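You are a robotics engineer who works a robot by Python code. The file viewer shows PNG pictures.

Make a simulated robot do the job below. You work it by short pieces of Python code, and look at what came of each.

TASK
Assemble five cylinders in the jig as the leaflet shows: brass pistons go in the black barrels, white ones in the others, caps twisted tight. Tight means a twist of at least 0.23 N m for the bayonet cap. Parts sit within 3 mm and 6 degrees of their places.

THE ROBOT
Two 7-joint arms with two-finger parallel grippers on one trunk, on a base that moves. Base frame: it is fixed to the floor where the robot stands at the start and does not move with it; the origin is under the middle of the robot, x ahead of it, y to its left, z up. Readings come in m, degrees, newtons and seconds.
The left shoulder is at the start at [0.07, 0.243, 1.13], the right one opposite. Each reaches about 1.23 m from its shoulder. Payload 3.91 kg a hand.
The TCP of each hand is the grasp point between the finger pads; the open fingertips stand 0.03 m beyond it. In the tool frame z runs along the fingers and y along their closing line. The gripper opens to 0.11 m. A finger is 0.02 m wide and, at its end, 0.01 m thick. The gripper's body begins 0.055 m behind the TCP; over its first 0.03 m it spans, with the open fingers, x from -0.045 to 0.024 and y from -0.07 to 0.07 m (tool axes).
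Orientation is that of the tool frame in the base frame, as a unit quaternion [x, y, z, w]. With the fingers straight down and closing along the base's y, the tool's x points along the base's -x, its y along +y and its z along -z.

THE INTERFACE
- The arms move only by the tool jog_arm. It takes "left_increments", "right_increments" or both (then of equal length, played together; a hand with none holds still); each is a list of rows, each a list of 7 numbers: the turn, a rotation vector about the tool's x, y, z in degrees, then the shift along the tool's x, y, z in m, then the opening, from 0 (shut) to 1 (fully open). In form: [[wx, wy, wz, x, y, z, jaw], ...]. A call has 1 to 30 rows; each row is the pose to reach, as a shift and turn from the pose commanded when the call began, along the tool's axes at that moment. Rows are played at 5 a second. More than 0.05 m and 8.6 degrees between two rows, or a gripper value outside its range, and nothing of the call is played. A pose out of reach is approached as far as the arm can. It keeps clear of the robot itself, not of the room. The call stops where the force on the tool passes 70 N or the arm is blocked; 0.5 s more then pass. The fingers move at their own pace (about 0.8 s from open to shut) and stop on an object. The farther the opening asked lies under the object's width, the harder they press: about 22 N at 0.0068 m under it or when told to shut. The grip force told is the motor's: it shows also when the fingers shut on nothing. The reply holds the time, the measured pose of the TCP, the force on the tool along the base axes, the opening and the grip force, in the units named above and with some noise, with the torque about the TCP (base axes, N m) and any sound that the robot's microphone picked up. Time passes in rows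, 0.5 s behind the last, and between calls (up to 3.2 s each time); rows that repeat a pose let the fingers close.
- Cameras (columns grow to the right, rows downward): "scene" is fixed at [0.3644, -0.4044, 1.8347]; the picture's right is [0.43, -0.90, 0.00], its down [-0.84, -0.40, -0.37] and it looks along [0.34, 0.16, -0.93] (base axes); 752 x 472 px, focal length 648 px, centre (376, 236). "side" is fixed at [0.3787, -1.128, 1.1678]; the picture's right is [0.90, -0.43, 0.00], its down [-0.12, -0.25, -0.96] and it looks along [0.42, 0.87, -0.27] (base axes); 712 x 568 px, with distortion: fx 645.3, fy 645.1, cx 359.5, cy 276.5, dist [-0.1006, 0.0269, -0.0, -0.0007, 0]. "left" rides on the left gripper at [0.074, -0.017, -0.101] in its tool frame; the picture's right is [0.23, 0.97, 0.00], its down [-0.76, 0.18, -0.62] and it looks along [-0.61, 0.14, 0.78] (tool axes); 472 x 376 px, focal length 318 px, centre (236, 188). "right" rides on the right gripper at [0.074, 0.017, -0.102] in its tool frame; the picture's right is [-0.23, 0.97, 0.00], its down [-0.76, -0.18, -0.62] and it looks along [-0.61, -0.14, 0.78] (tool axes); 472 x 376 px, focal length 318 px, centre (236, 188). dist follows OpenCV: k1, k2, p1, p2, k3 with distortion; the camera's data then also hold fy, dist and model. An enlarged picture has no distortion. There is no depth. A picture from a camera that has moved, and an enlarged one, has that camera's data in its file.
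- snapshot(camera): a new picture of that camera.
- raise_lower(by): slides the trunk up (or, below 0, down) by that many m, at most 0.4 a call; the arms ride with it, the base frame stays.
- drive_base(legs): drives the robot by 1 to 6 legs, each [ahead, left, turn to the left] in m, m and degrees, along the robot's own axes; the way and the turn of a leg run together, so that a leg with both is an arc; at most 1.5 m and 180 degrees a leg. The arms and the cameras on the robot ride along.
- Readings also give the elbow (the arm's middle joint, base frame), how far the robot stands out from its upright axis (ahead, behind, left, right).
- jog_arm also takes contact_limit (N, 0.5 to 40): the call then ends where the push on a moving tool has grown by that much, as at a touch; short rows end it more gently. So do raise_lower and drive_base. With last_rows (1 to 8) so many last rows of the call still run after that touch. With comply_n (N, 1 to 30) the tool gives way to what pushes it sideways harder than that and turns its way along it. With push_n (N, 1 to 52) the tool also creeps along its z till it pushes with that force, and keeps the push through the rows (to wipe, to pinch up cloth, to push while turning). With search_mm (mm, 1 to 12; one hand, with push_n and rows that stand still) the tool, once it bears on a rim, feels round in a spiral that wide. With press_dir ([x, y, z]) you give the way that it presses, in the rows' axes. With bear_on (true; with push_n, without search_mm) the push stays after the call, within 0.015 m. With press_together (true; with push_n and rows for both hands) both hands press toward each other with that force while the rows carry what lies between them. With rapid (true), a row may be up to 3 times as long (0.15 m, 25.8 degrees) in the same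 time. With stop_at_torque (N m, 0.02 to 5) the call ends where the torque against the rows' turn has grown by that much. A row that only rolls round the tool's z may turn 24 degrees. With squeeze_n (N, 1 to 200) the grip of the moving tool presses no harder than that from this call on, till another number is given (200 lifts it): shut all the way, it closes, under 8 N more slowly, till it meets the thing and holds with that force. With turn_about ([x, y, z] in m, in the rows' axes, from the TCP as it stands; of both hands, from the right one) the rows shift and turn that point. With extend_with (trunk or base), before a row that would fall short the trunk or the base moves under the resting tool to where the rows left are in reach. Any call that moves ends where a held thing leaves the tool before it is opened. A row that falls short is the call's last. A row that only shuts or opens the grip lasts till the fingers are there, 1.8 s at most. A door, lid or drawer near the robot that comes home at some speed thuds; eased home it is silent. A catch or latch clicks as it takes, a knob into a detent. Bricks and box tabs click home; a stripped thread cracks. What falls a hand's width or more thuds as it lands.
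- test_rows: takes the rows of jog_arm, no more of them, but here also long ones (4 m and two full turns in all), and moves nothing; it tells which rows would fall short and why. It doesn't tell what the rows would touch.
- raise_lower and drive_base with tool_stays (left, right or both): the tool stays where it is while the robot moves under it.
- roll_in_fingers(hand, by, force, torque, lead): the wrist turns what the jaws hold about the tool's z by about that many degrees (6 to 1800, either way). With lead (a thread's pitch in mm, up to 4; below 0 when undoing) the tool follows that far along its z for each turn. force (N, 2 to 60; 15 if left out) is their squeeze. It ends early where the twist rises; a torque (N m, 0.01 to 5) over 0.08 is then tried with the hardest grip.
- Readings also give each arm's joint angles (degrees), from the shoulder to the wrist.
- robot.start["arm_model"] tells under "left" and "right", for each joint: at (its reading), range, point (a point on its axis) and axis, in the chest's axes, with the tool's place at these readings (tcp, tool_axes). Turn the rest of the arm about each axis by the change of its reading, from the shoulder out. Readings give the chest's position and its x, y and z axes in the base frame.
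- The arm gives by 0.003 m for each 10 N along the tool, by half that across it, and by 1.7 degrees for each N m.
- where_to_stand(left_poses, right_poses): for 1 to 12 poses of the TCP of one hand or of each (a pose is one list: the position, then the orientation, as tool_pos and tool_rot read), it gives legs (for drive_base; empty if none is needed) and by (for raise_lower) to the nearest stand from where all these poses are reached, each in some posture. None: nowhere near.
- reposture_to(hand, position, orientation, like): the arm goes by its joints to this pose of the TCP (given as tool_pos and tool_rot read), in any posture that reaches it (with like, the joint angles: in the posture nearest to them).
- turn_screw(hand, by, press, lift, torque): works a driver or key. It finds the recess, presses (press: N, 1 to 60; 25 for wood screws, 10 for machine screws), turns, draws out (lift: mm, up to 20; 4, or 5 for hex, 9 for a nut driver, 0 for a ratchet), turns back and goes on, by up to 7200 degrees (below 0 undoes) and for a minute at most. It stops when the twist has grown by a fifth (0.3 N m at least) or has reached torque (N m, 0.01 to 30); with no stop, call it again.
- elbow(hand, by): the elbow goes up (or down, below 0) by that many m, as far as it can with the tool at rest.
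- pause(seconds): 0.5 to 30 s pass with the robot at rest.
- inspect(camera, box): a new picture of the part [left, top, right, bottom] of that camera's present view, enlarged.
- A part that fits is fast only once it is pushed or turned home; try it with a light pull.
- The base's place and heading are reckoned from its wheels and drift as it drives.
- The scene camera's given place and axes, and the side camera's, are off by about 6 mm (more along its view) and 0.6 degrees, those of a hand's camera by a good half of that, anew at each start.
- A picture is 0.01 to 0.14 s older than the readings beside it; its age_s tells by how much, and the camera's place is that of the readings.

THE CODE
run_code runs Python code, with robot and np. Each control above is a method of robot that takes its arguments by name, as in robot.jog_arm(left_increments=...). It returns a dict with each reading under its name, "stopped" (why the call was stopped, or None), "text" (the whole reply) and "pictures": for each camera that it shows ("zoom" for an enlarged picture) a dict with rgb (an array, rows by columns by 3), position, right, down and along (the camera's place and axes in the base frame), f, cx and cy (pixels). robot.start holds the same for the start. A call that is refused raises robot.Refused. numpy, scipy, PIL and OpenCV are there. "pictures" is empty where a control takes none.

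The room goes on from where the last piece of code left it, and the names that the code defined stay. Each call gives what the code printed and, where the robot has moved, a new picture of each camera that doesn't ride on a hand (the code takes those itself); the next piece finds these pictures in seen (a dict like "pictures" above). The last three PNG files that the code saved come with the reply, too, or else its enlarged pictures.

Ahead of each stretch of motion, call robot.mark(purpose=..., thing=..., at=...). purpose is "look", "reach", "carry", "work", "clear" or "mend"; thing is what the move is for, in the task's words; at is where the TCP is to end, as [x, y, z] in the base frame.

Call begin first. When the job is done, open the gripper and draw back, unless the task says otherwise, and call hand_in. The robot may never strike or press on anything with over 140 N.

Request:
begin()

```text
The code runs in /workdir/runs/start0.
time_s: 0.0
left_tool_pos: [0.7726, -0.0325, 1.0388]
left_tool_rot: [0.0, 1.0, 0.001, -0.001]
left_ft_force: [-0.1, -0.1, -0.5]
left_wrist_torque: [0.03, -0.03, 0.01]
left_opening: 0.11
left_gripper_force: 0.0
left_joint angles: [87.6, 23.2, -75.5, 96.1, -91.1, 103.5, -107.6]
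left_elbow: [0.5816, 0.421, 1.1175]
right_tool_pos: [0.5344, -0.489, 1.0512]
right_tool_rot: [0.0, 1.0, 0.0, -0.001]
right_ft_force: [0.4, -0.1, -1.3]
right_wrist_torque: [0.03, 0.0, -0.04]
right_opening: 0.11
right_gripper_force: 0.0
right_joint angles: [35.5, 80.8, -16.1, 127.5, -84.2, 110.0, -137.5]
right_elbow: [0.153, -0.7728, 1.0731]
trunk travel left (down, up): [-0.575, 0.365]
robot x, y, heading: [0.0003, 0.002, 0.0]
stands out: [0.829, 0.27, 0.504, 0.87]
chest position: [0.0103, -0.0045, 1.1279]
chest axes: [[1.0, 0.0, -0.0084], [0.0, 1.0, 0.0035], [0.0084, -0.0035, 1.0]]
at 0 s; pictures: scene, side
```

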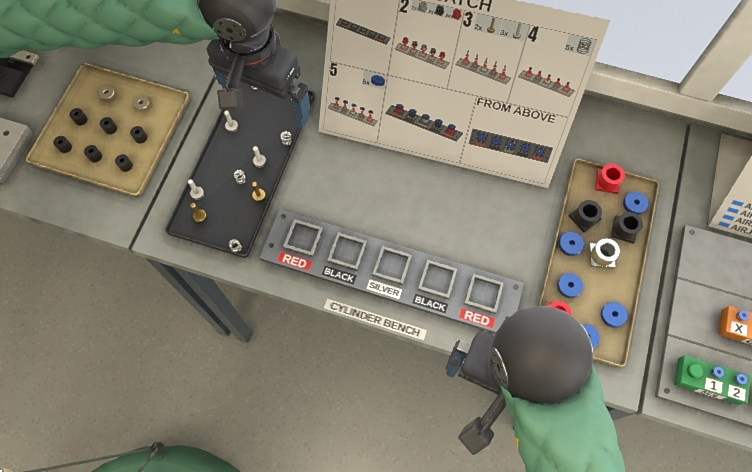

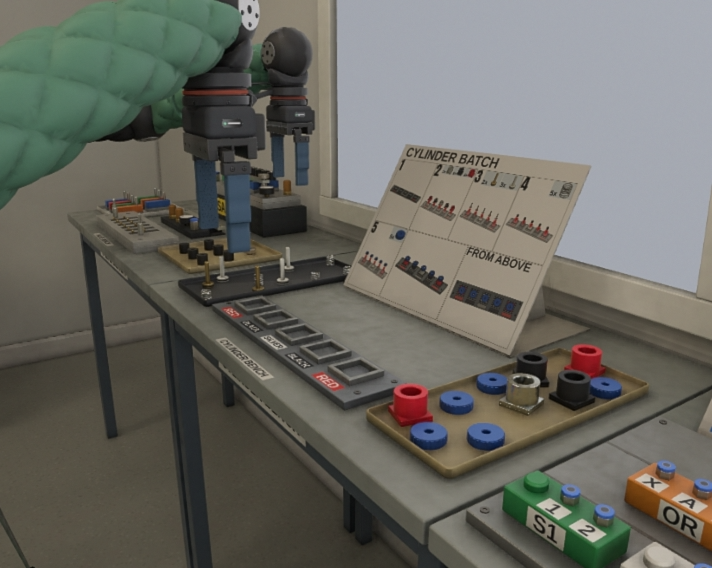

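```python
from PIL import Image
import cv2, json
print(robot.start.keys())
print(json.dumps(robot.start['arm_model'],default=lambda o: np.array(o).tolist())[:3000])
def sv(p,name):
    Image.fromarray(np.asarray(p['rgb']).astype(np.uint8)).save(name)
r=robot.inspect(camera='scene',box=[310,0,620,195]); z=r['pictures']['zoom']; print({k:v for k,v in z.items() if k!='rgb'}, z['rgb'].shape); sv(z,'a.png')
r=robot.inspect(camera='side',box=[335,135,600,360]); sv(r['pictures']['zoom'],'b.png')
```

```text
dict_keys(['stopped', 'text', 'time_s', 'left_tool_pos', 'left_tool_rot', 'left_ft_force', 'left_wrist_torque', 'left_opening', 'left_gripper_force', 'left_joint angles', 'left_elbow', 'right_tool_pos', 'right_tool_rot', 'right_ft_force', 'right_wrist_torque', 'right_opening', 'right_gripper_force', 'right_joint angles', 'right_elbow', 'trunk travel left (down, up)', 'robot x, y, heading', 'stands out', 'chest position', 'chest axes', 'pictures', 'arm_model'])
{"left": {"at": [87.64, 23.2, -75.49, 96.07, -91.13, 103.48, -107.58], "range": [[-66.0, 170.0], [-23.0, 147.0], [-147.0, 147.0], [2.0, 144.0], [-164.0, 164.0], [-115.0, 115.0], [-172.0, 172.0]], "point": [[0.0605, 0.1598, 0.0007], [0.0605, 0.2465, 0.0004], [0.2095, 0.3104, -0.0047], [0.5717, 0.4265, -0.0076], [0.6535, 0.2896, 0.031], [0.7519, -0.0246, 0.1135], [0.7528, -0.0249, 0.0585]], "axis": [[0.0, -1.0, 0.0035], [0.0327, 0.0035, 0.9995], [-0.9187, -0.3938, 0.0314], [0.067, -0.2337, -0.97], [-0.29, 0.9256, -0.2431], [0.9532, 0.3022, 0.0134], [-0.0159, 0.0058, 0.9999]], "slides": [false, false, false, false, false, false, false], "tcp": [0.755, -0.0257, -0.0765], "tool_axes": [[-0.9999, -0.0002, -0.0159], [-0.0001, 1.0, -0.0058], [0.0159, -0.0058, -0.9999]]}, "right": {"at": [35.49, 80.82, -16.05, 127.53, -84.22,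 110.03, -137.51], "range": [[-66.0, 170.0], [-23.0, 147.0], [-147.0, 147.0], [2.0, 144.0], [-164.0, 164.0], [-115.0, 115.0], [-172.0, 172.0]], "point": [[0.0605, -0.1519, 0.0018], [0.0605, -0.2385, 0.0021], [0.0757, -0.3988, -0.0183], [0.1459, -0.771, -0.0531], [0.2796, -0.6972, 0.0067], [0.5128, -0.4808, 0.1251], [0.5137, -0.4811, 0.0701]], "axis": [[0.0, -1.0, 0.0035], [-0.8093, -0.002, -0.5874], [0.0937, -0.9876, -0.1257], [-0.3334, -0.1501, 0.9308], [0.6869, 0.6375, 0.3489], [-0.676, 0.7367, -0.0151], [0.0153, -0.0065, -0.9999]], "slides": [false, false, false, false, false, false, false], "tcp": [0.5157, -0.482, -0.0649], "tool_axes": [[-0.9999, -0.001, -0.0153], [-0.0009, 1.0, -0.0065], [0.0153, -0.0065, -0.9999]]}}
{'position': array([ 0.3644, -0.4044,  1.8347]), 'right': array([ 0.4263, -0.9046,  0.    ]), 'down': array([-0.8394, -0.3956, -0.3728]), 'along': array([ 0.3372,  0.1589, -0.9279]), 'f': 1569.5, 'cx': 160.6, 'cy': 571.2, 'age_s': 0.052} (472, 752, 3)
at 0 s; pictures: a.png, b.png
```

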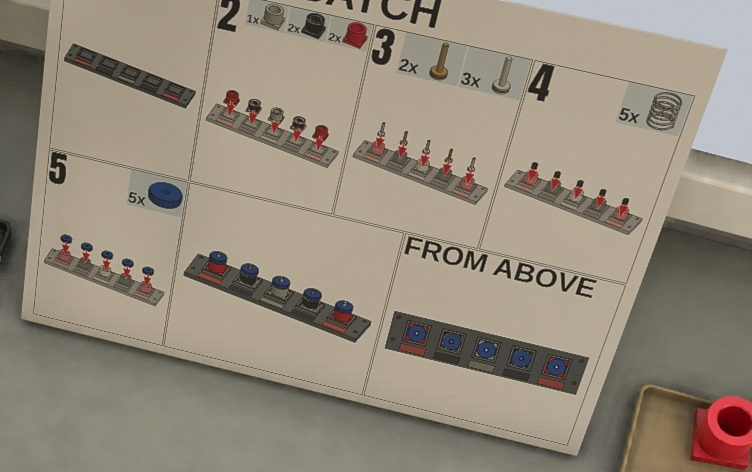

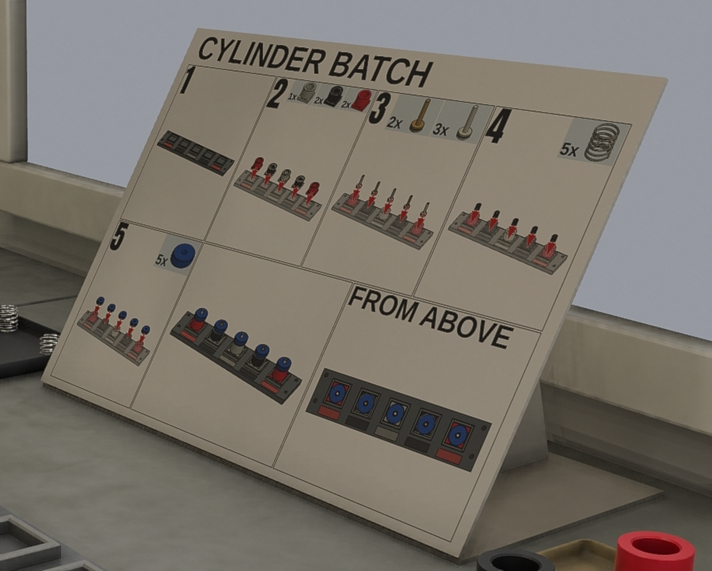

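```python
def zoom(cam,box,name=None):
    r=robot.inspect(camera=cam,box=box); z=r['pictures']['zoom']
    if name: sv(z,name)
    return z
zoom('scene',[390,-0,520,82],'a.png')
zoom('scene',[490,20,610,110],'b.png')
zoom('scene',[380,95,560,190],'c.png')
```

```text
at 0 s; pictures: a.png, b.png, c.png
```

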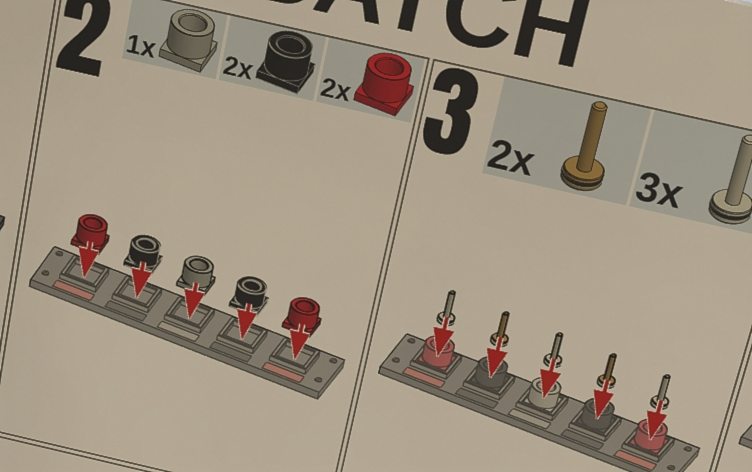

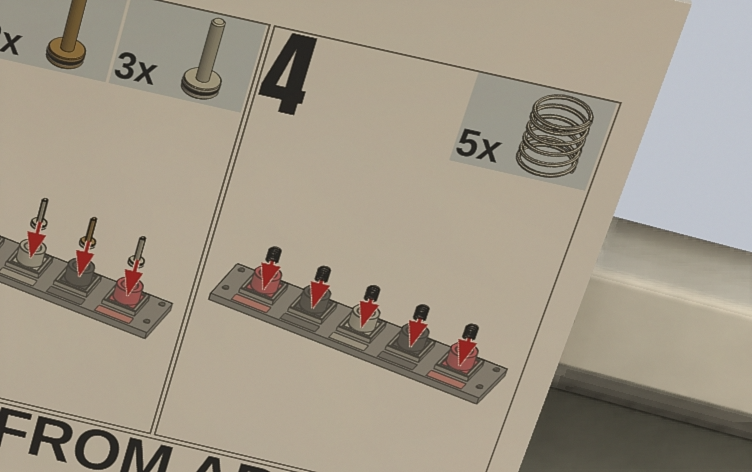

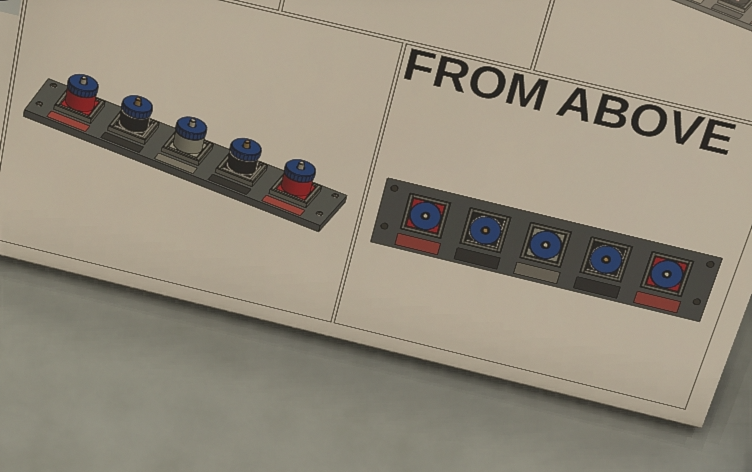

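```python
Z={}
Z['sL']=zoom('scene',[150,80,330,265],'a.png')
Z['sJ']=zoom('scene',[255,195,535,345],'b.png')
Z['sR']=zoom('scene',[520,150,680,375],'c.png')
```

```text
at 0 s; pictures: a.png, b.png, c.png
```

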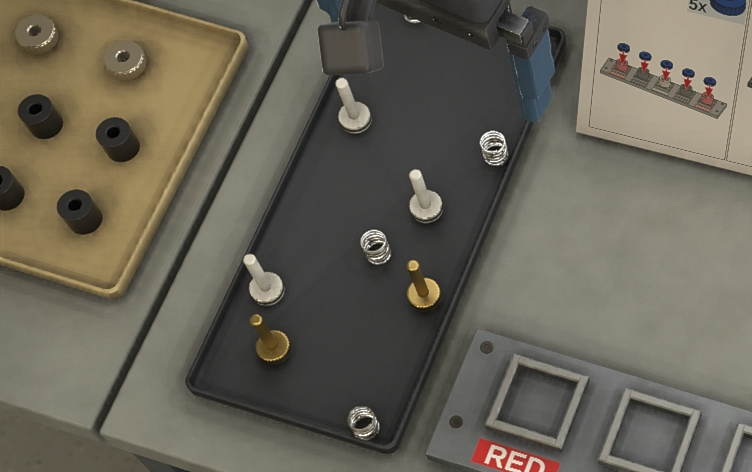

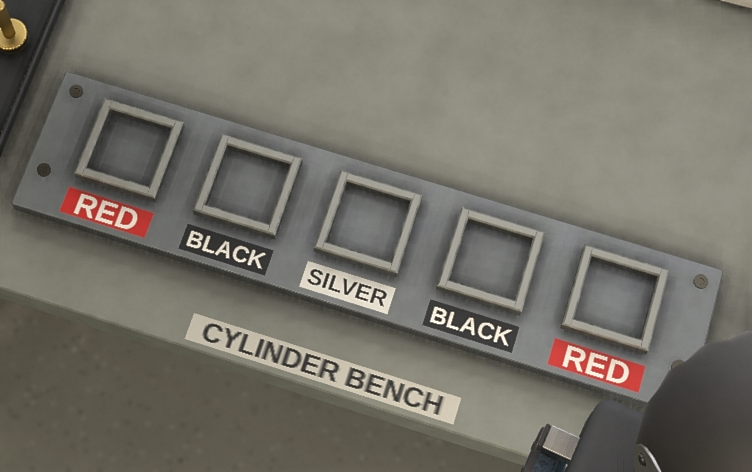

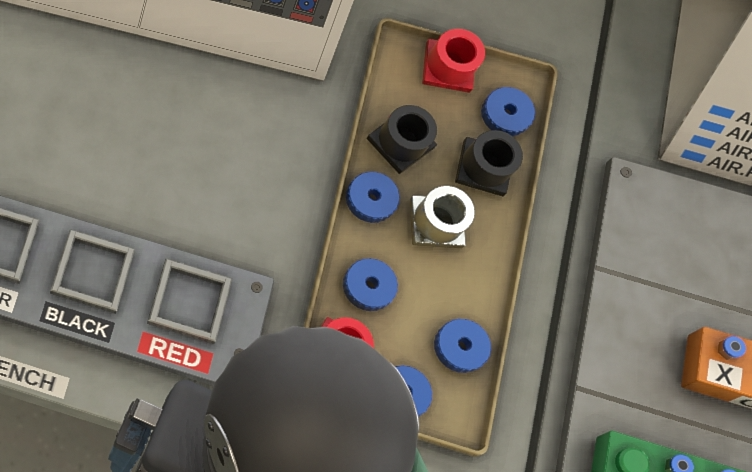

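```python
Z['dL']=zoom('side',[170,215,360,325],'a.png')
Z['dJ']=zoom('side',[205,285,405,415],'b.png')
Z['dR']=zoom('side',[360,325,660,485],'c.png')
```

```text
at 0 s; pictures: a.png, b.png, c.png
```

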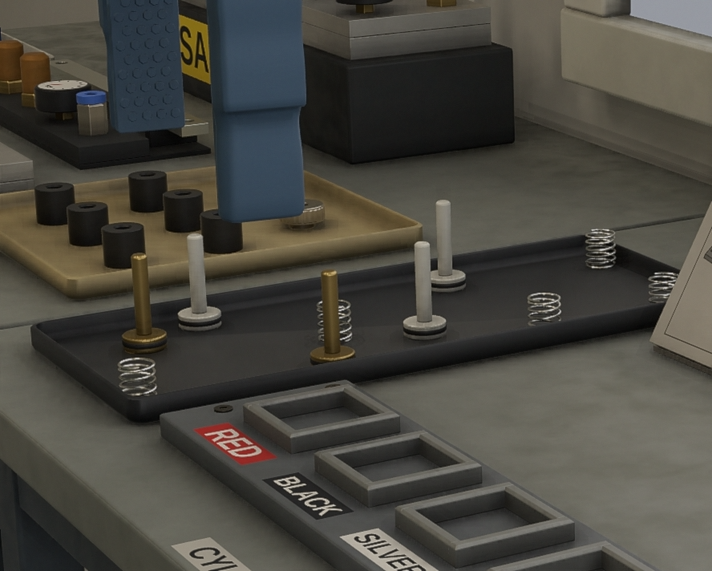

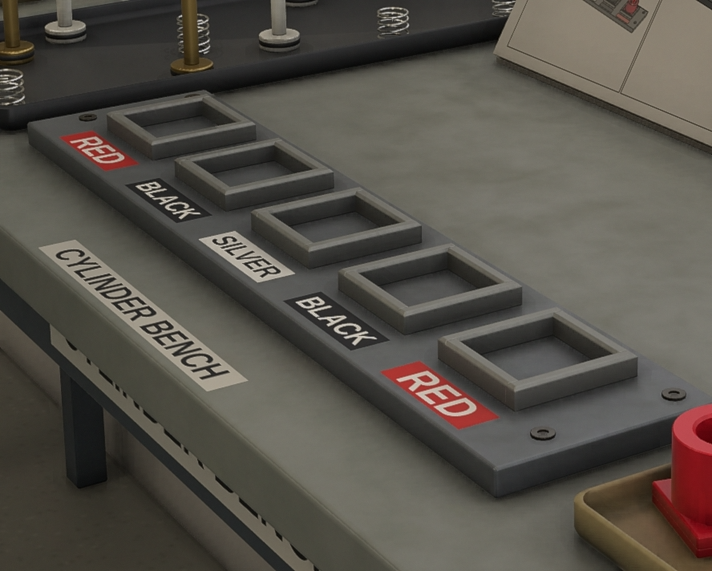

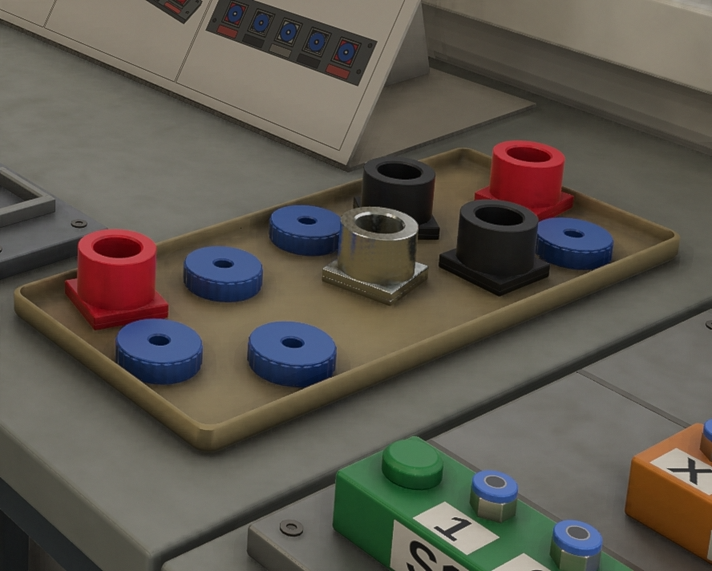

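```python
H={}
for c in ['left','right']:
    r=robot.snapshot(camera=c); p=r['pictures'][c]; H[c+'0']=p
    print(c,{k:v for k,v in p.items() if k!='rgb'})
    Image.fromarray(p['rgb']).resize((944,752),Image.LANCZOS).save(c+'.png')
print(r['text'])
for c in ['scene','side']:
    print({k:v for k,v in robot.start['pictures'][c].items() if k!='rgb'})
```

```text
left {'position': array([ 0.6981, -0.0508,  1.1397]), 'right': array([-0.2276,  0.9738,  0.0015]), 'down': array([0.7621, 0.1772, 0.6227]), 'along': array([ 0.6062,  0.1428, -0.7824]), 'f': 317.9, 'cx': 236.0, 'cy': 188.0, 'age_s': 0.05}
right {'position': array([ 0.4596, -0.4735,  1.1518]), 'right': array([2.272e-01, 9.739e-01, 2.000e-04]), 'down': array([ 0.7628, -0.1781,  0.6216]), 'along': array([ 0.6054, -0.141 , -0.7833]), 'f': 317.9, 'cx': 236.0, 'cy': 188.0, 'age_s': 0.031}
taken
{'position': array([ 0.3644, -0.4044,  1.8347]), 'right': array([ 0.4263, -0.9046,  0.    ]), 'down': array([-0.8394, -0.3956, -0.3728]), 'along': array([ 0.3372,  0.1589, -0.9279]), 'f': 648.4, 'cx': 376.0, 'cy': 236.0, 'age_s': 0.052}
{'position': array([ 0.3787, -1.128 ,  1.1678]), 'right': array([ 0.9012, -0.4333,  0.    ]), 'down': array([-0.1182, -0.2458, -0.9621]), 'along': array([ 0.4169,  0.8671, -0.2728]), 'f': 645.3, 'cx': 359.5, 'cy': 276.5, 'fy': 645.1, 'dist': array([-0.1006,  0.0269, -0.    , -0.0007,  0.    ]), 'model': 'radial', 'age_s': 0.027}
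at 0 s; pictures: left.png, right.png
```

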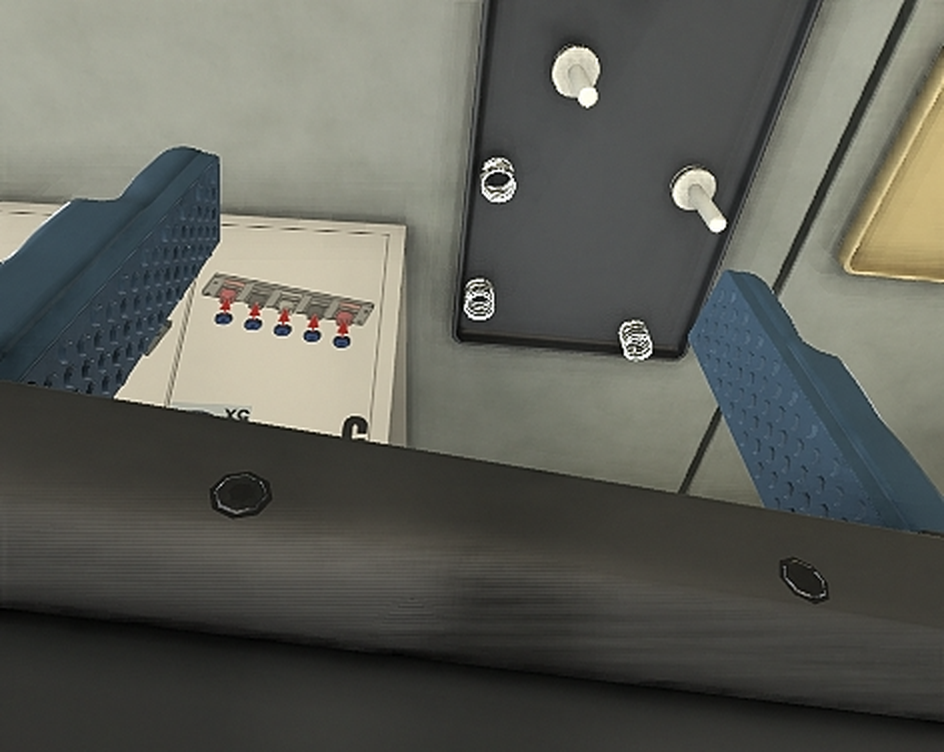

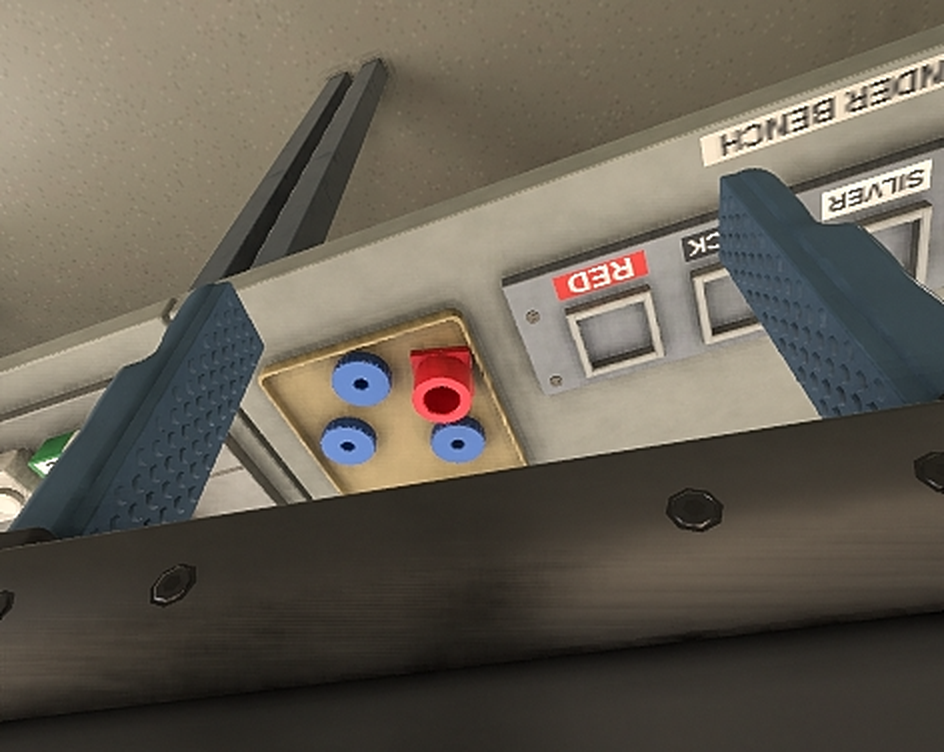

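```python
from scipy.spatial.transform import Rotation as Rot
from scipy.optimize import least_squares
from PIL import ImageDraw
np.set_printoptions(precision=4,suppress=True,linewidth=160)
def camR(p): return np.array([p['right'],p['down'],p['along']],float)
def ray(p,u,v):
    x=(u-p['cx'])/p['f']; y=(v-p['cy'])/p.get('fy',p['f'])
    if 'dist' in p and p['dist'] is not None:
        K=np.array([[p['f'],0,p['cx']],[0,p['fy'],p['cy']],[0,0,1]])
        x,y=cv2.undistortPoints(np.array([[[u,v]]],float),K,np.array(p['dist']))[0,0]
    d=camR(p).T@np.array([x,y,1.]); return np.array(p['position'],float),d/np.linalg.norm(d)
def proj(p,X):
    X=np.atleast_2d(X); c=(X-p['position'])@camR(p).T
    x=c[:,0]/c[:,2]; y=c[:,1]/c[:,2]
    if 'dist' in p and p['dist'] is not None:
        k1,k2,p1,p2,k3=p['dist']; r2=x*x+y*y; k=1+k1*r2+k2*r2**2+k3*r2**3
        x,y=x*k+2*p1*x*y+p2*(r2+2*x*x), y*k+p1*(r2+2*y*y)+2*p2*x*y
    return np.c_[p['cx']+p['f']*x,p['cy']+p.get('fy',p['f'])*y]
def onz(p,u,v,z):
    o,d=ray(p,u,v); return o+d*(z-o[2])/d[2]
def tri(obs):
    A=np.zeros((3,3));b=np.zeros(3)
    for p,u,v in obs:
        o,d=ray(p,u,v); M=np.eye(3)-np.outer(d,d); A+=M;b+=M@o
    X=np.linalg.solve(A,b)
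    return X,[float(np.linalg.norm(np.cross(X-ray(p,u,v)[0],ray(p,u,v)[1]))) for p,u,v in obs]
# jig screws
print(tri([(Z['sJ'],76,91),(Z['dJ'],192,95)]))
print(tri([(Z['sJ'],43,169),(Z['dJ'],88,117)]))
print(tri([(Z['sJ'],700,281),(Z['dJ'],674,394)]))
print(tri([(Z['sJ'],700,281),(H['right0'],556/2,381/2)]))
print(tri([(Z['dJ'],674,394),(H['right0'],556/2,381/2)]))
print(tri([(Z['dJ'],542,433),(H['right0'],532/2,317/2)]))
# piston tops
print('pistons')
print(tri([(Z['sL'],256,320),(Z['dL'],139,255)]))
print(tri([(Z['sL'],249,259),(Z['dL'],195,235)]))
print(tri([(Z['sL'],412,265),(Z['dL'],329,272)]))
print(tri([(Z['sL'],415,174),(Z['dL'],422,243)]))
print(tri([(Z['sL'],341,83),(Z['dL'],443,201)]))
print(tri([(Z['sL'],415,174),(H['left0'],588/2,96/2)]))
print(tri([(Z['sL'],341,83),(H['left0'],717/2,224/2)]))
print('barrels')
for a,b in [((461,49),(528,154)),((413,128),(399,170)),((498,154),(497,214)),((449,210),(378,222)),((511,109),(574,230)),((374,194),(307,220)),((372,283),(223,264)),((464,343),(292,342))]:
    print(tri([(Z['sR'],*a),(Z['dR'],*b)]))
print(tri([(H['right0'],441/2,399/2),(Z['dR'],116,245)]))
print(tri([(H['right0'],361/2,383/2),(Z['dR'],159,339)]))
Z['r1']=zoom('right',[190,150,270,214],'a.png')
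Z['r2']=zoom('right',[245,115,365,205],'b.png')
Z['l1']=zoom('left',[220,10,380,190],'c.png')
```

```text
(array([ 0.6925, -0.0724,  0.8239]), [0.005002410773319101, 0.005002410773318806])
(array([ 0.6379, -0.0784,  0.8216]), [0.004803637610537567, 0.004803637610537621])
(array([ 0.746 , -0.4741,  0.8192]), [0.0037863799655417233, 0.003786379965541969])
(array([ 0.7642, -0.479 ,  0.7819]), [0.0010451899713983023, 0.0010451899713983914])
(array([ 0.7367, -0.4796,  0.8198]), [0.00274194047384349, 0.002741940473843445])
(array([ 0.6818, -0.4866,  0.8199]), [0.0023020748985630806, 0.002302074898562887])
pistons
(array([0.6327, 0.0576, 0.8639]), [0.005091048326671182, 0.005091048326671481])
(array([0.6681, 0.0842, 0.8646]), [0.005169792582386313, 0.005169792582386285])
(array([ 0.7103, -0.0136,  0.8633]), [0.0049785459672127, 0.004978545967212635])
(array([0.7696, 0.0172, 0.8647]), [0.00518288032980254, 0.005182880329802322])
(array([0.8094, 0.0969, 0.8661]), [0.005192603457170946, 0.005192603457171127])
(array([ 0.7494, -0.0031,  0.9178]), [0.004557463991017845, 0.004557463991017832])
(array([0.7373, 0.0074, 1.0321]), [0.0028637458544858883, 0.002863745854485963])
barrels
(array([ 0.9969, -0.5505,  0.8446]), [0.00483325299941499, 0.004833252999415383])
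(array([ 0.9133, -0.5378,  0.8449]), [0.0041411038889838875, 0.0041411038889841096])
(array([ 0.9204, -0.6054,  0.8449]), [0.004134754257450191, 0.004134754257449684])
(array([ 0.8591, -0.5854,  0.8442]), [0.003849944494296801, 0.003849944494297096])
(array([ 0.9748, -0.6074,  0.8254]), [0.003876883639280841, 0.0038768836392807475])
(array([ 0.8571, -0.531 ,  0.823 ]), [0.0040735692403273994, 0.0040735692403273075])
(array([ 0.7864, -0.5541,  0.8221]), [0.0037565781159258132, 0.003756578115925774])
(array([ 0.7711, -0.6335,  0.8214]), [0.0036690156555231803, 0.003669015655523285])
(array([ 0.7162, -0.5534,  0.8431]), [0.003297787260225592, 0.003297787260225895])
(array([ 0.7081, -0.6079,  0.8212]), [0.0032754017650906226, 0.003275401765090824])
at 0 s; pictures: a.png, b.png, c.png
```

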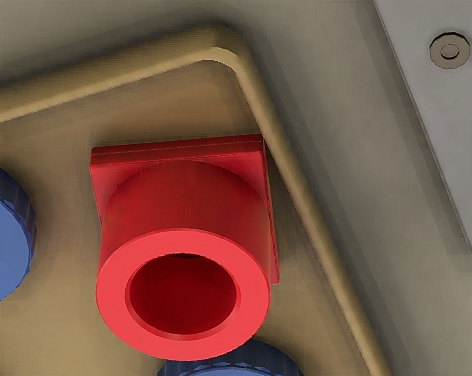

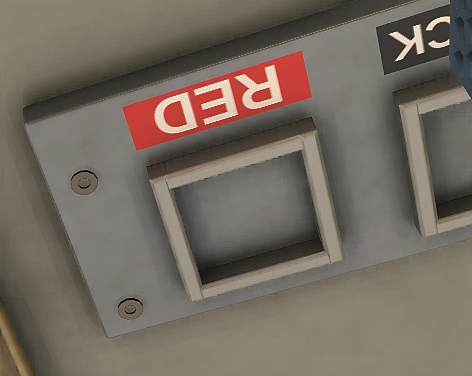

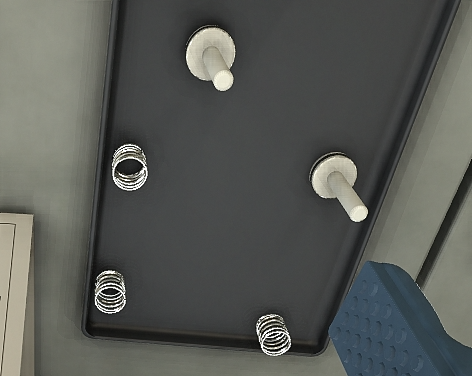

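```python
Z['d1']=zoom('side',[380,375,500,470],'a.png')
Z['d2']=zoom('side',[490,335,625,430],'b.png')
Z['d3']=zoom('side',[185,240,300,310],'c.png')
for k in ['d1','d2','d3']: print(Z[k]['f'],Z[k]['rgb'].shape)
```

```text
3766.2 (571, 712, 3)
3267.8 (571, 712, 3)
3955.1 (571, 712, 3)
at 0 s; pictures: a.png, b.png, c.png
```

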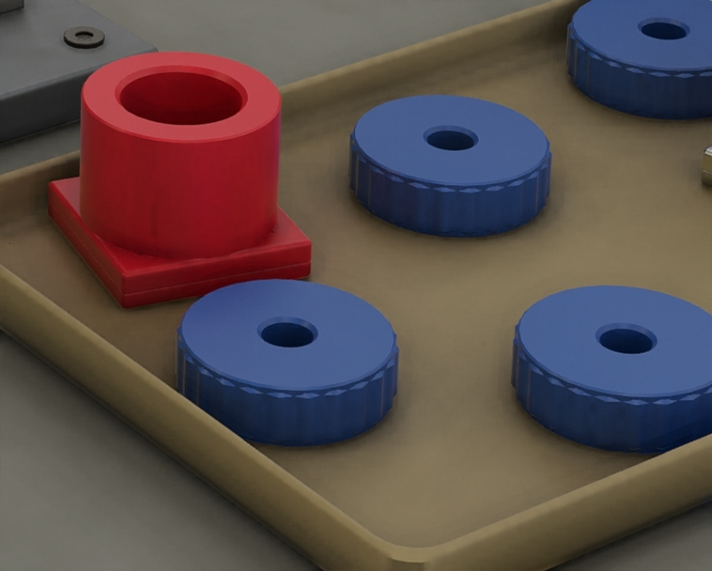

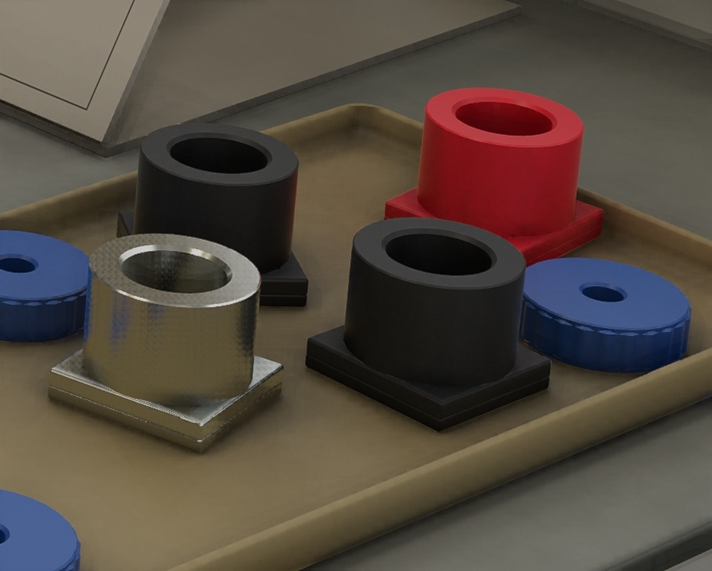

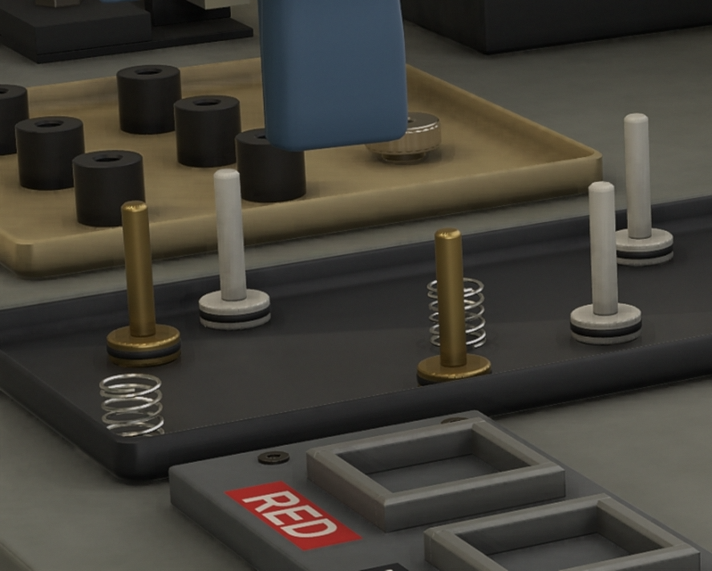

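```python
def st():
    return robot.start
def show(imgs,name,scale=1.0,cols=None):
    ims=[Image.fromarray(np.asarray(i['rgb'] if isinstance(i,dict) else i).astype(np.uint8)) for i in imgs]
    ims=[i.resize((int(i.width*scale),int(i.height*scale)),Image.LANCZOS) for i in ims]
    cols=cols or len(ims); rows=(len(ims)+cols-1)//cols
    w=max(i.width for i in ims);h=max(i.height for i in ims)
    o=Image.new('RGB',(w*cols,h*rows))
    for k,i in enumerate(ims): o.paste(i,((k%cols)*w,(k//cols)*h))
    o.save(name)
Z['rfA']=zoom('right',[50,130,170,226]); Z['rfB']=zoom('right',[330,75,450,171])
show([Z['rfA'],Z['rfB']],'a.png',1.6)
Z['lfA']=zoom('left',[20,65,140,161]); Z['lfB']=zoom('left',[320,125,440,221])
show([Z['lfA'],Z['lfB']],'b.png',1.6)
def T_of(r,h):
    return np.array(r[h+'_tool_pos'],float),Rot.from_quat(r[h+'_tool_rot']).as_matrix()
for h,ks in [('right',['rfA','rfB']),('left',['lfA','lfB'])]:
    p,R=T_of(robot.start,h)
    for k in ks:
        print(k,Z[k]['position'], R.T@(Z[k]['position']-p), Z[k]['f'])
        s=-1 if k[-1]=='A' else 1
        P=np.array([[0.01,s*0.055,0.03],[-0.01,s*0.055,0.03],[0.01,s*0.065,0.03],[0.01,s*0.055,0.0],[-0.01,s*0.055,0.0]])
        print(proj(Z[k],p+P@R.T)*1.6)
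```

```text
rfA [ 0.4596 -0.4735  1.1518] [ 0.075   0.0155 -0.1005] 1245.2
[[456.9795 110.5118]
 [565.0439 314.8238]
 [336.5705 136.064 ]
 [327.0545 355.1894]
 [464.4754 572.5174]]
rfB [ 0.4596 -0.4735  1.1518] [ 0.075   0.0155 -0.1005] 1245.2
[[191.6542 139.0859]
 [188.9148 390.7187]
 [344.0873 106.7379]
 [354.584  351.5628]
 [335.4529 629.8816]]
lfA [ 0.6981 -0.0508  1.1397] [ 0.0747 -0.0181 -0.1008] 1245.2
[[616.5015 201.6107]
 [615.8955 452.4097]
 [464.9543 169.2973]
 [462.5942 413.7265]
 [476.8374 690.9308]]
lfB [ 0.6981 -0.0508  1.1397] [ 0.0747 -0.0181 -0.1008] 1245.2
[[217.465  141.3858]
 [107.1571 345.0244]
 [337.2102 166.9182]
 [352.5622 385.4902]
 [212.1741 601.9838]]
at 0 s; pictures: a.png, b.png
```

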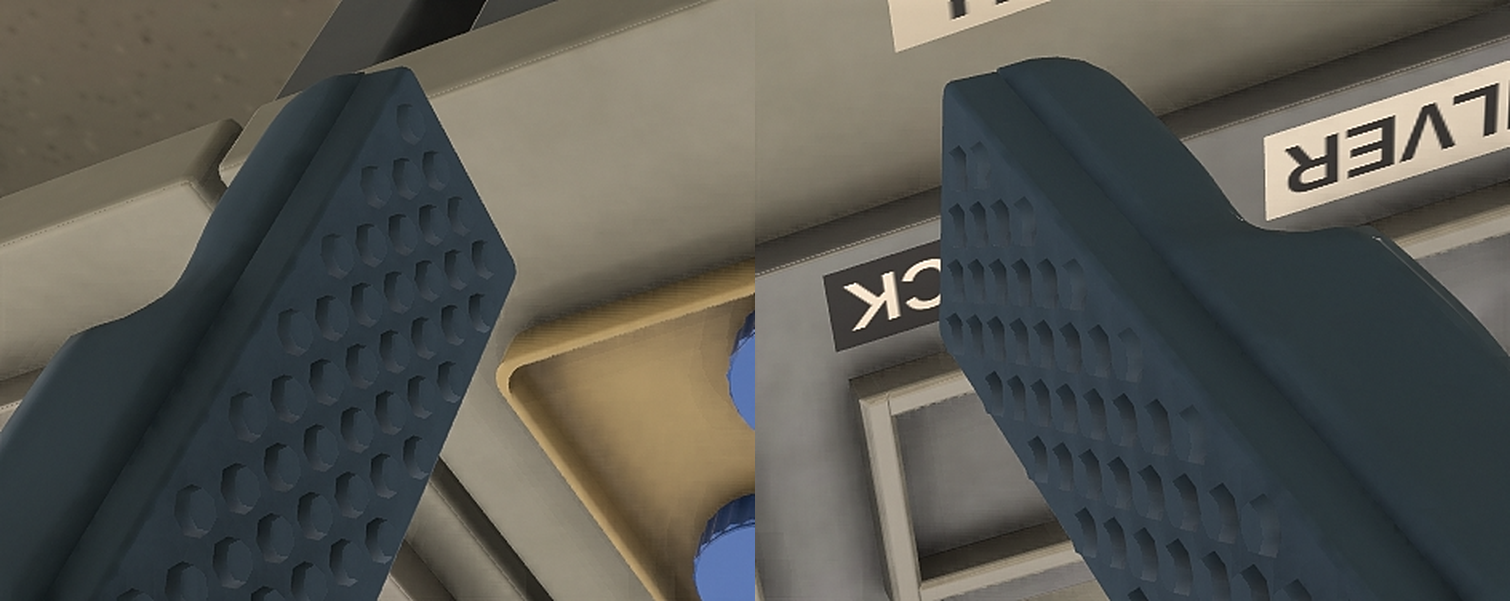

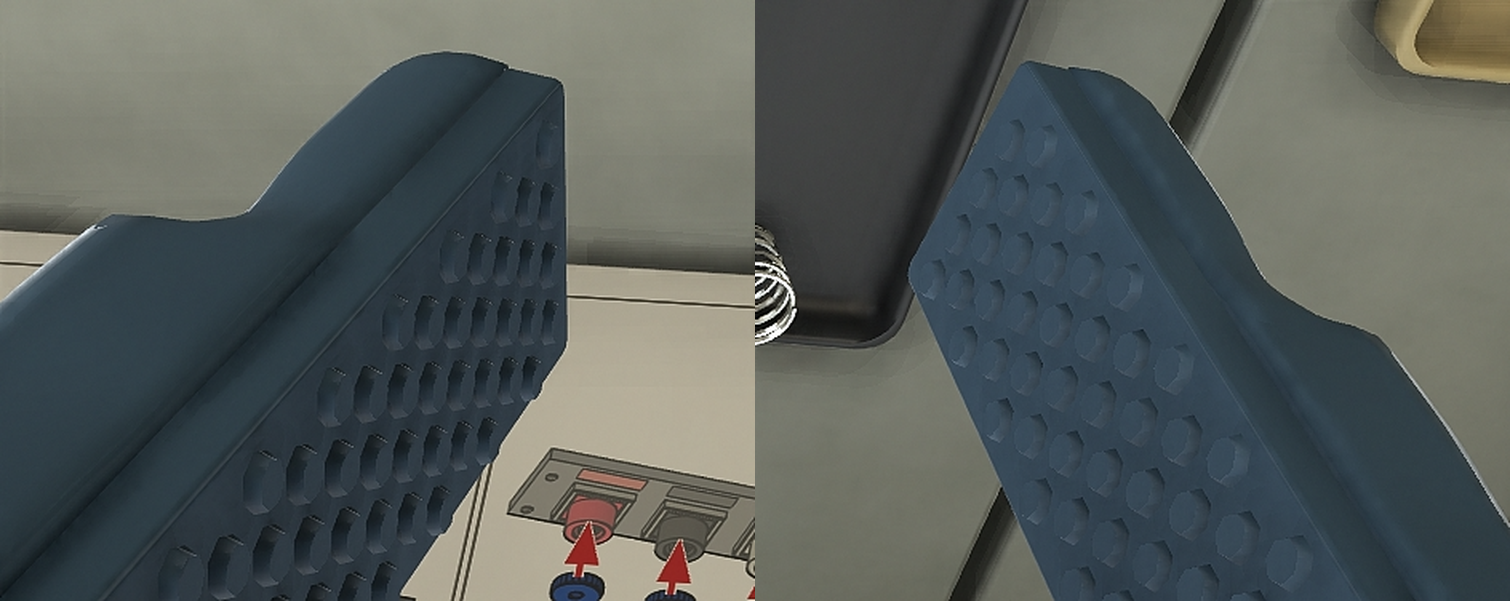

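```python
CAL={c:np.zeros(6) for c in ['scene','side','left','right']}
def fix(p,c,cal=None):
    d=(CAL[c] if cal is None else cal); R=camR(p)
    # orthonormalise
    U,_,Vt=np.linalg.svd(R); R=U@Vt
    q=dict(p); q['position']=np.array(p['position'],float)+R.T@d[:3]
    R2=Rot.from_rotvec(d[3:]).as_matrix()@R
    q['right'],q['down'],q['along']=R2; return q
S='scene';D='side'
OB=[]
def ob(n,*l):
    for c,p,u,v in l: OB.append((n,c,p,u,v))
ob('scrA',(S,Z['sJ'],76,91),(D,Z['d3'],455,419))
ob('scrB',(S,Z['sJ'],43,169),(D,Z['d3'],273,457))
ob('scrC',(S,Z['sJ'],700,281),(D,Z['dJ'],674,394),('right',Z['r2'],130,309))
ob('scrD',(D,Z['dJ'],542,433),('right',Z['r2'],84,183),(D,Z['d1'],-1,-1)); OB.pop()
ob('pB1',(S,Z['sL'],256,320),(D,Z['d3'],134,204))
ob('pW1',(S,Z['sL'],249,259),(D,Z['d3'],227,172))
ob('pB2',(S,Z['sL'],412,265),(D,Z['d3'],448,232))
ob('pW2',(S,Z['sL'],415,174),(D,Z['d3'],601,184),('left',Z['l1'],223,81))
ob('pW3',(S,Z['sL'],341,83),(D,Z['d3'],636,116),('left',Z['l1'],358,213))
ob('bR2',(S,Z['sR'],461,49),(D,Z['d2'],504,114))
ob('bK1',(S,Z['sR'],413,128),(D,Z['d2'],219,153))
ob('bK2',(S,Z['sR'],498,154),(D,Z['d2'],439,250))
ob('bS',(S,Z['sR'],449,210),(D,Z['d2'],175,267))
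ob('bR1',('right',Z['r1'],183,294),(D,Z['d1'],181,95))
ob('c5',(S,Z['sR'],511,109),(D,Z['d2'],604,291))
ob('c4',(S,Z['sR'],374,194),(D,Z['d1'],664,28))
ob('c3',(S,Z['sR'],372,283),(D,Z['d1'],451,138),('right',H['right0'],457.5/2,444/2))
ob('c2',(S,Z['sR'],464,343),(D,Z['d1'],627,338),('right',H['right0'],347/2,445/2))
ob('c1',(D,Z['d1'],288,332),('right',H['right0'],361/2,383/2))
ob('sp3',(S,Z['sL'],492,142),(D,Z['dL'],544,297),('left',Z['l1'],130,173))
grp={'scr':['scrA','scrB','scrC','scrD'],'p':['pB1','pW1','pB2','pW2','pW3'],'b':['bR2','bK1','bK2','bS','bR1'],'c':['c1','c2','c3','c4','c5'],'sp':['sp3']}
names=[n for g in grp.values() for n in g]; gi={n:k for k,g in enumerate(grp.values()) for n in g}
FO=[('right',Z['rfA'],[0.01,-0.055,0.03],407/1.6,66/1.6),('right',Z['rfA'],[-0.01,-0.055,0.03],518/1.6,270/1.6),('right',Z['rfB'],[0.01,0.055,0.03],188/1.6,82/1.6),('right',Z['rfB'],[-0.01,0.055,0.03],186/1.6,345/1.6),
('left',Z['lfA'],[0.01,-0.055,0.03],565/1.6,80/1.6),('left',Z['lfA'],[-0.01,-0.055,0.03],567/1.6,348/1.6),('left',Z['lfB'],[0.01,0.055,0.03],272/1.6,58/1.6),('left',Z['lfB'],[-0.01,0.055,0.03],153/1.6,275/1.6)]
cams=list(CAL)
def unpack(x):
    cal={c:x[6*i:6*i+6] for i,c in enumerate(cams)}
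    zs=x[24:24+len(grp)]; xy=x[24+len(grp):].reshape(-1,2)
    return cal,{n:np.r_[xy[i],zs[gi[n]]] for i,n in enumerate(names)}
def res(x,usef):
    cal,P=unpack(x); r=[]
    for n,c,p,u,v in OB: r+=list((proj(fix(p,c,cal[c]),P[n])[0]-[u,v])/(1.2 if p['f']>400 else 0.6))
    if usef:
      for c,p,X,u,v in FO:
        t,R=T_of(robot.start,c); r+=list((proj(fix(p,c,cal[c]),t+R@np.array(X))[0]-[u,v])/10)
    for c in cams:
        k=1 if c in (S,D) else 0.6
        r+=list(cal[c]/(k*np.array([.004,.004,.008,.007,.007,.007])))
    return np.array(r)
x0=np.r_[np.zeros(24),[.82,.864,.844,.822,.835],np.array([tri([(p,u,v) for m,c,p,u,v in OB if m==n])[0][:2] for n in names]).ravel()]
for usef in (0,1):
    s=least_squares(res,x0,args=(usef,),x_scale=0.001); cal,P=unpack(s.x)
    print('cost',s.cost,len(s.fun))
    for c in cams: print(c,cal[c][:3]*1000,np.degrees(cal[c][3:]))
    for n in names: print(n,P[n])
    print(np.round(s.fun,1))
```

```text
cost 11.641499281981226 116
scene [1.2699 1.8201 3.7401] [0.6137 0.1744 0.0924]
side [-3.2923 -0.1555 -2.5552] [ 0.5704 -0.2309 -0.1764]
left [-0.3075  1.7365  3.3979] [0.1055 0.0202 0.0172]
right [ 0.0418 -0.4026 -1.3987] [ 0.0061 -0.0805  0.3233]
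scrA [ 0.6876 -0.074   0.8116]
scrB [ 0.632  -0.0818  0.8116]
scrC [ 0.7395 -0.4785  0.8116]
scrD [ 0.6839 -0.4856  0.8116]
pB1 [0.6277 0.0563 0.8519]
pW1 [0.6635 0.083  0.8519]
pB2 [ 0.7053 -0.0163  0.8519]
pW2 [0.7649 0.0155 0.8519]
pW3 [0.8055 0.0959 0.8519]
bR2 [ 0.9903 -0.5549  0.8356]
bK1 [ 0.9072 -0.5421  0.8356]
bK2 [ 0.9154 -0.6095  0.8356]
bS [ 0.8537 -0.5894  0.8356]
bR1 [ 0.7191 -0.5535  0.8356]
c1 [ 0.7098 -0.609   0.8147]
c2 [ 0.7641 -0.6381  0.8147]
c3 [ 0.7801 -0.5583  0.8147]
c4 [ 0.8503 -0.5357  0.8147]
c5 [ 0.9689 -0.6118  0.8147]
sp3 [ 0.8229 -0.0076  0.8213]
[-0.9 -0.5  0.2  1.4  0.6  0.3 -0.1 -0.9  0.5 -0.   0.1 -0.7 -0.  -0.4  0.6 -0.5 -0.1 -0.7 -0.2 -0.3  0.   0.5  0.1 -0.2 -0.1 -0.   0.4  0.2 -0.1 -0.7 -0.3
  0.3  0.1  0.4  0.   0.2  0.1 -0.1  0.  -0.2  0.  -0.2 -0.4  0.6  0.2 -0.3 -0.1  0.2  0.1 -0.1 -0.2 -0.7 -0.1  0.5 -0.1 -0.7 -0.1  0.5 -0.3  0.4 -0.3 -0.3
 -0.3  0.2  0.1 -0.   0.2  0.6  0.  -0.4  0.1 -0.3 -0.   0.  -0.1 -0.2  0.4  0.4 -0.1  0.2  0.9  0.6 -0.1  0.2  0.2  0.7  0.1 -0.  -0.2  0.1 -0.1  0.1  0.3
  0.5  0.5  1.5  0.4  0.2 -0.8 -0.  -0.3  1.4 -0.6 -0.4 -0.1  0.7  0.7  0.4  0.1  0.1  0.  -0.2 -0.3  0.  -0.3  1.3]
cost 16.4386825949178 132
scene [1.6601 0.6437 6.8851] [0.437  0.1128 0.0794]
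side [ 0.1285  0.016  -0.3752] [ 0.5905 -0.304  -0.1791]
left [-0.23    4.5705  9.2552] [0.2146 0.0319 0.0348]
right [1.7547 2.578  3.9342] [ 0.008  -0.1229  0.3111]
scrA [ 0.6932 -0.073   0.8101]
scrB [ 0.6376 -0.0809  0.8101]
scrC [ 0.7449 -0.4778  0.8101]
scrD [ 0.6893 -0.4849  0.8101]
pB1 [0.6335 0.0573 0.8503]
pW1 [0.6692 0.0841 0.8503]
pB2 [ 0.711  -0.0152  0.8503]
pW2 [0.7708 0.0166 0.8503]
pW3 [0.8115 0.097  0.8503]
bR2 [ 0.9962 -0.5543  0.834 ]
bK1 [ 0.9129 -0.5414  0.834 ]
bK2 [ 0.9211 -0.609   0.834 ]
bS [ 0.8593 -0.5887  0.834 ]
bR1 [ 0.7245 -0.5527  0.834 ]
c1 [ 0.7152 -0.6081  0.813 ]
c2 [ 0.7696 -0.6373  0.813 ]
c3 [ 0.7856 -0.5574  0.813 ]
c4 [ 0.8561 -0.5349  0.813 ]
c5 [ 0.9748 -0.6112  0.813 ]
sp3 [ 0.8289 -0.0064  0.8196]
[-0.9 -0.4  0.2  1.3  0.6  0.4 -0.1 -1.   0.6  0.2  0.1 -0.7  0.1 -0.3  0.8 -0.5 -0.  -1.  -0.2 -0.3 -0.   0.6  0.2 -0.2 -0.1  0.   0.4  0.2 -0.1 -0.6 -0.3
  0.2  0.2  0.3  0.   0.   0.3  0.  -0.1 -0.2  0.1  0.  -0.4  0.6  0.2 -0.3 -0.1  0.2  0.1 -0.1 -0.2 -0.7 -0.1  0.5 -0.1 -0.8 -0.1  0.5 -0.3  0.4 -0.3 -0.3
 -0.3  0.2  0.1 -0.   0.2  0.5  0.  -0.3  0.  -0.3 -0.   0.1 -0.  -0.1  0.3  0.4 -0.1  0.2  0.7  0.7 -0.1  0.2  0.1  0.6 -0.1 -0.  -0.2  0.1 -0.2  0.2  0.3
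 -0.1  0.4  0.5 -0.1  0.4 -0.2  0.4  0.1 -0.   0.3  0.6 -0.1 -0.3 -0.2  0.1  0.4  0.2  0.9  1.1  0.3  0.2  0.   0.  -0.   1.5 -0.8 -0.4 -0.1  1.9  1.9  0.9
  0.1  0.1  0.7  1.1  0.8  0.  -0.5  1.3]
at 0 s; pictures: none, as the robot has not moved
```

```python
for c in cams: CAL[c]=cal[c]*0
s=least_squares(res,x0,args=(0,),x_scale=0.001); cal0,P0=unpack(s.x)
for c in cams: CAL[c]=(cal0[c]+cal[c])/2
PT={n:(P0[n]+P[n])/2 for n in names}
Z['r3']=zoom('right',[272,135,342,191])
Z['d4']=zoom('side',[315,345,405,415])
show([Z['r3']],'a.png',2); sv(Z['d4'],'b.png')
Z['s1']=zoom('scene',[555,155,675,275],'c.png')
print(Z['r3']['f'],Z['d4']['f'],Z['s1']['f'])
```

```text
2134.7 5080.8 2550.4
at 0 s; pictures: a.png, b.png, c.png
```

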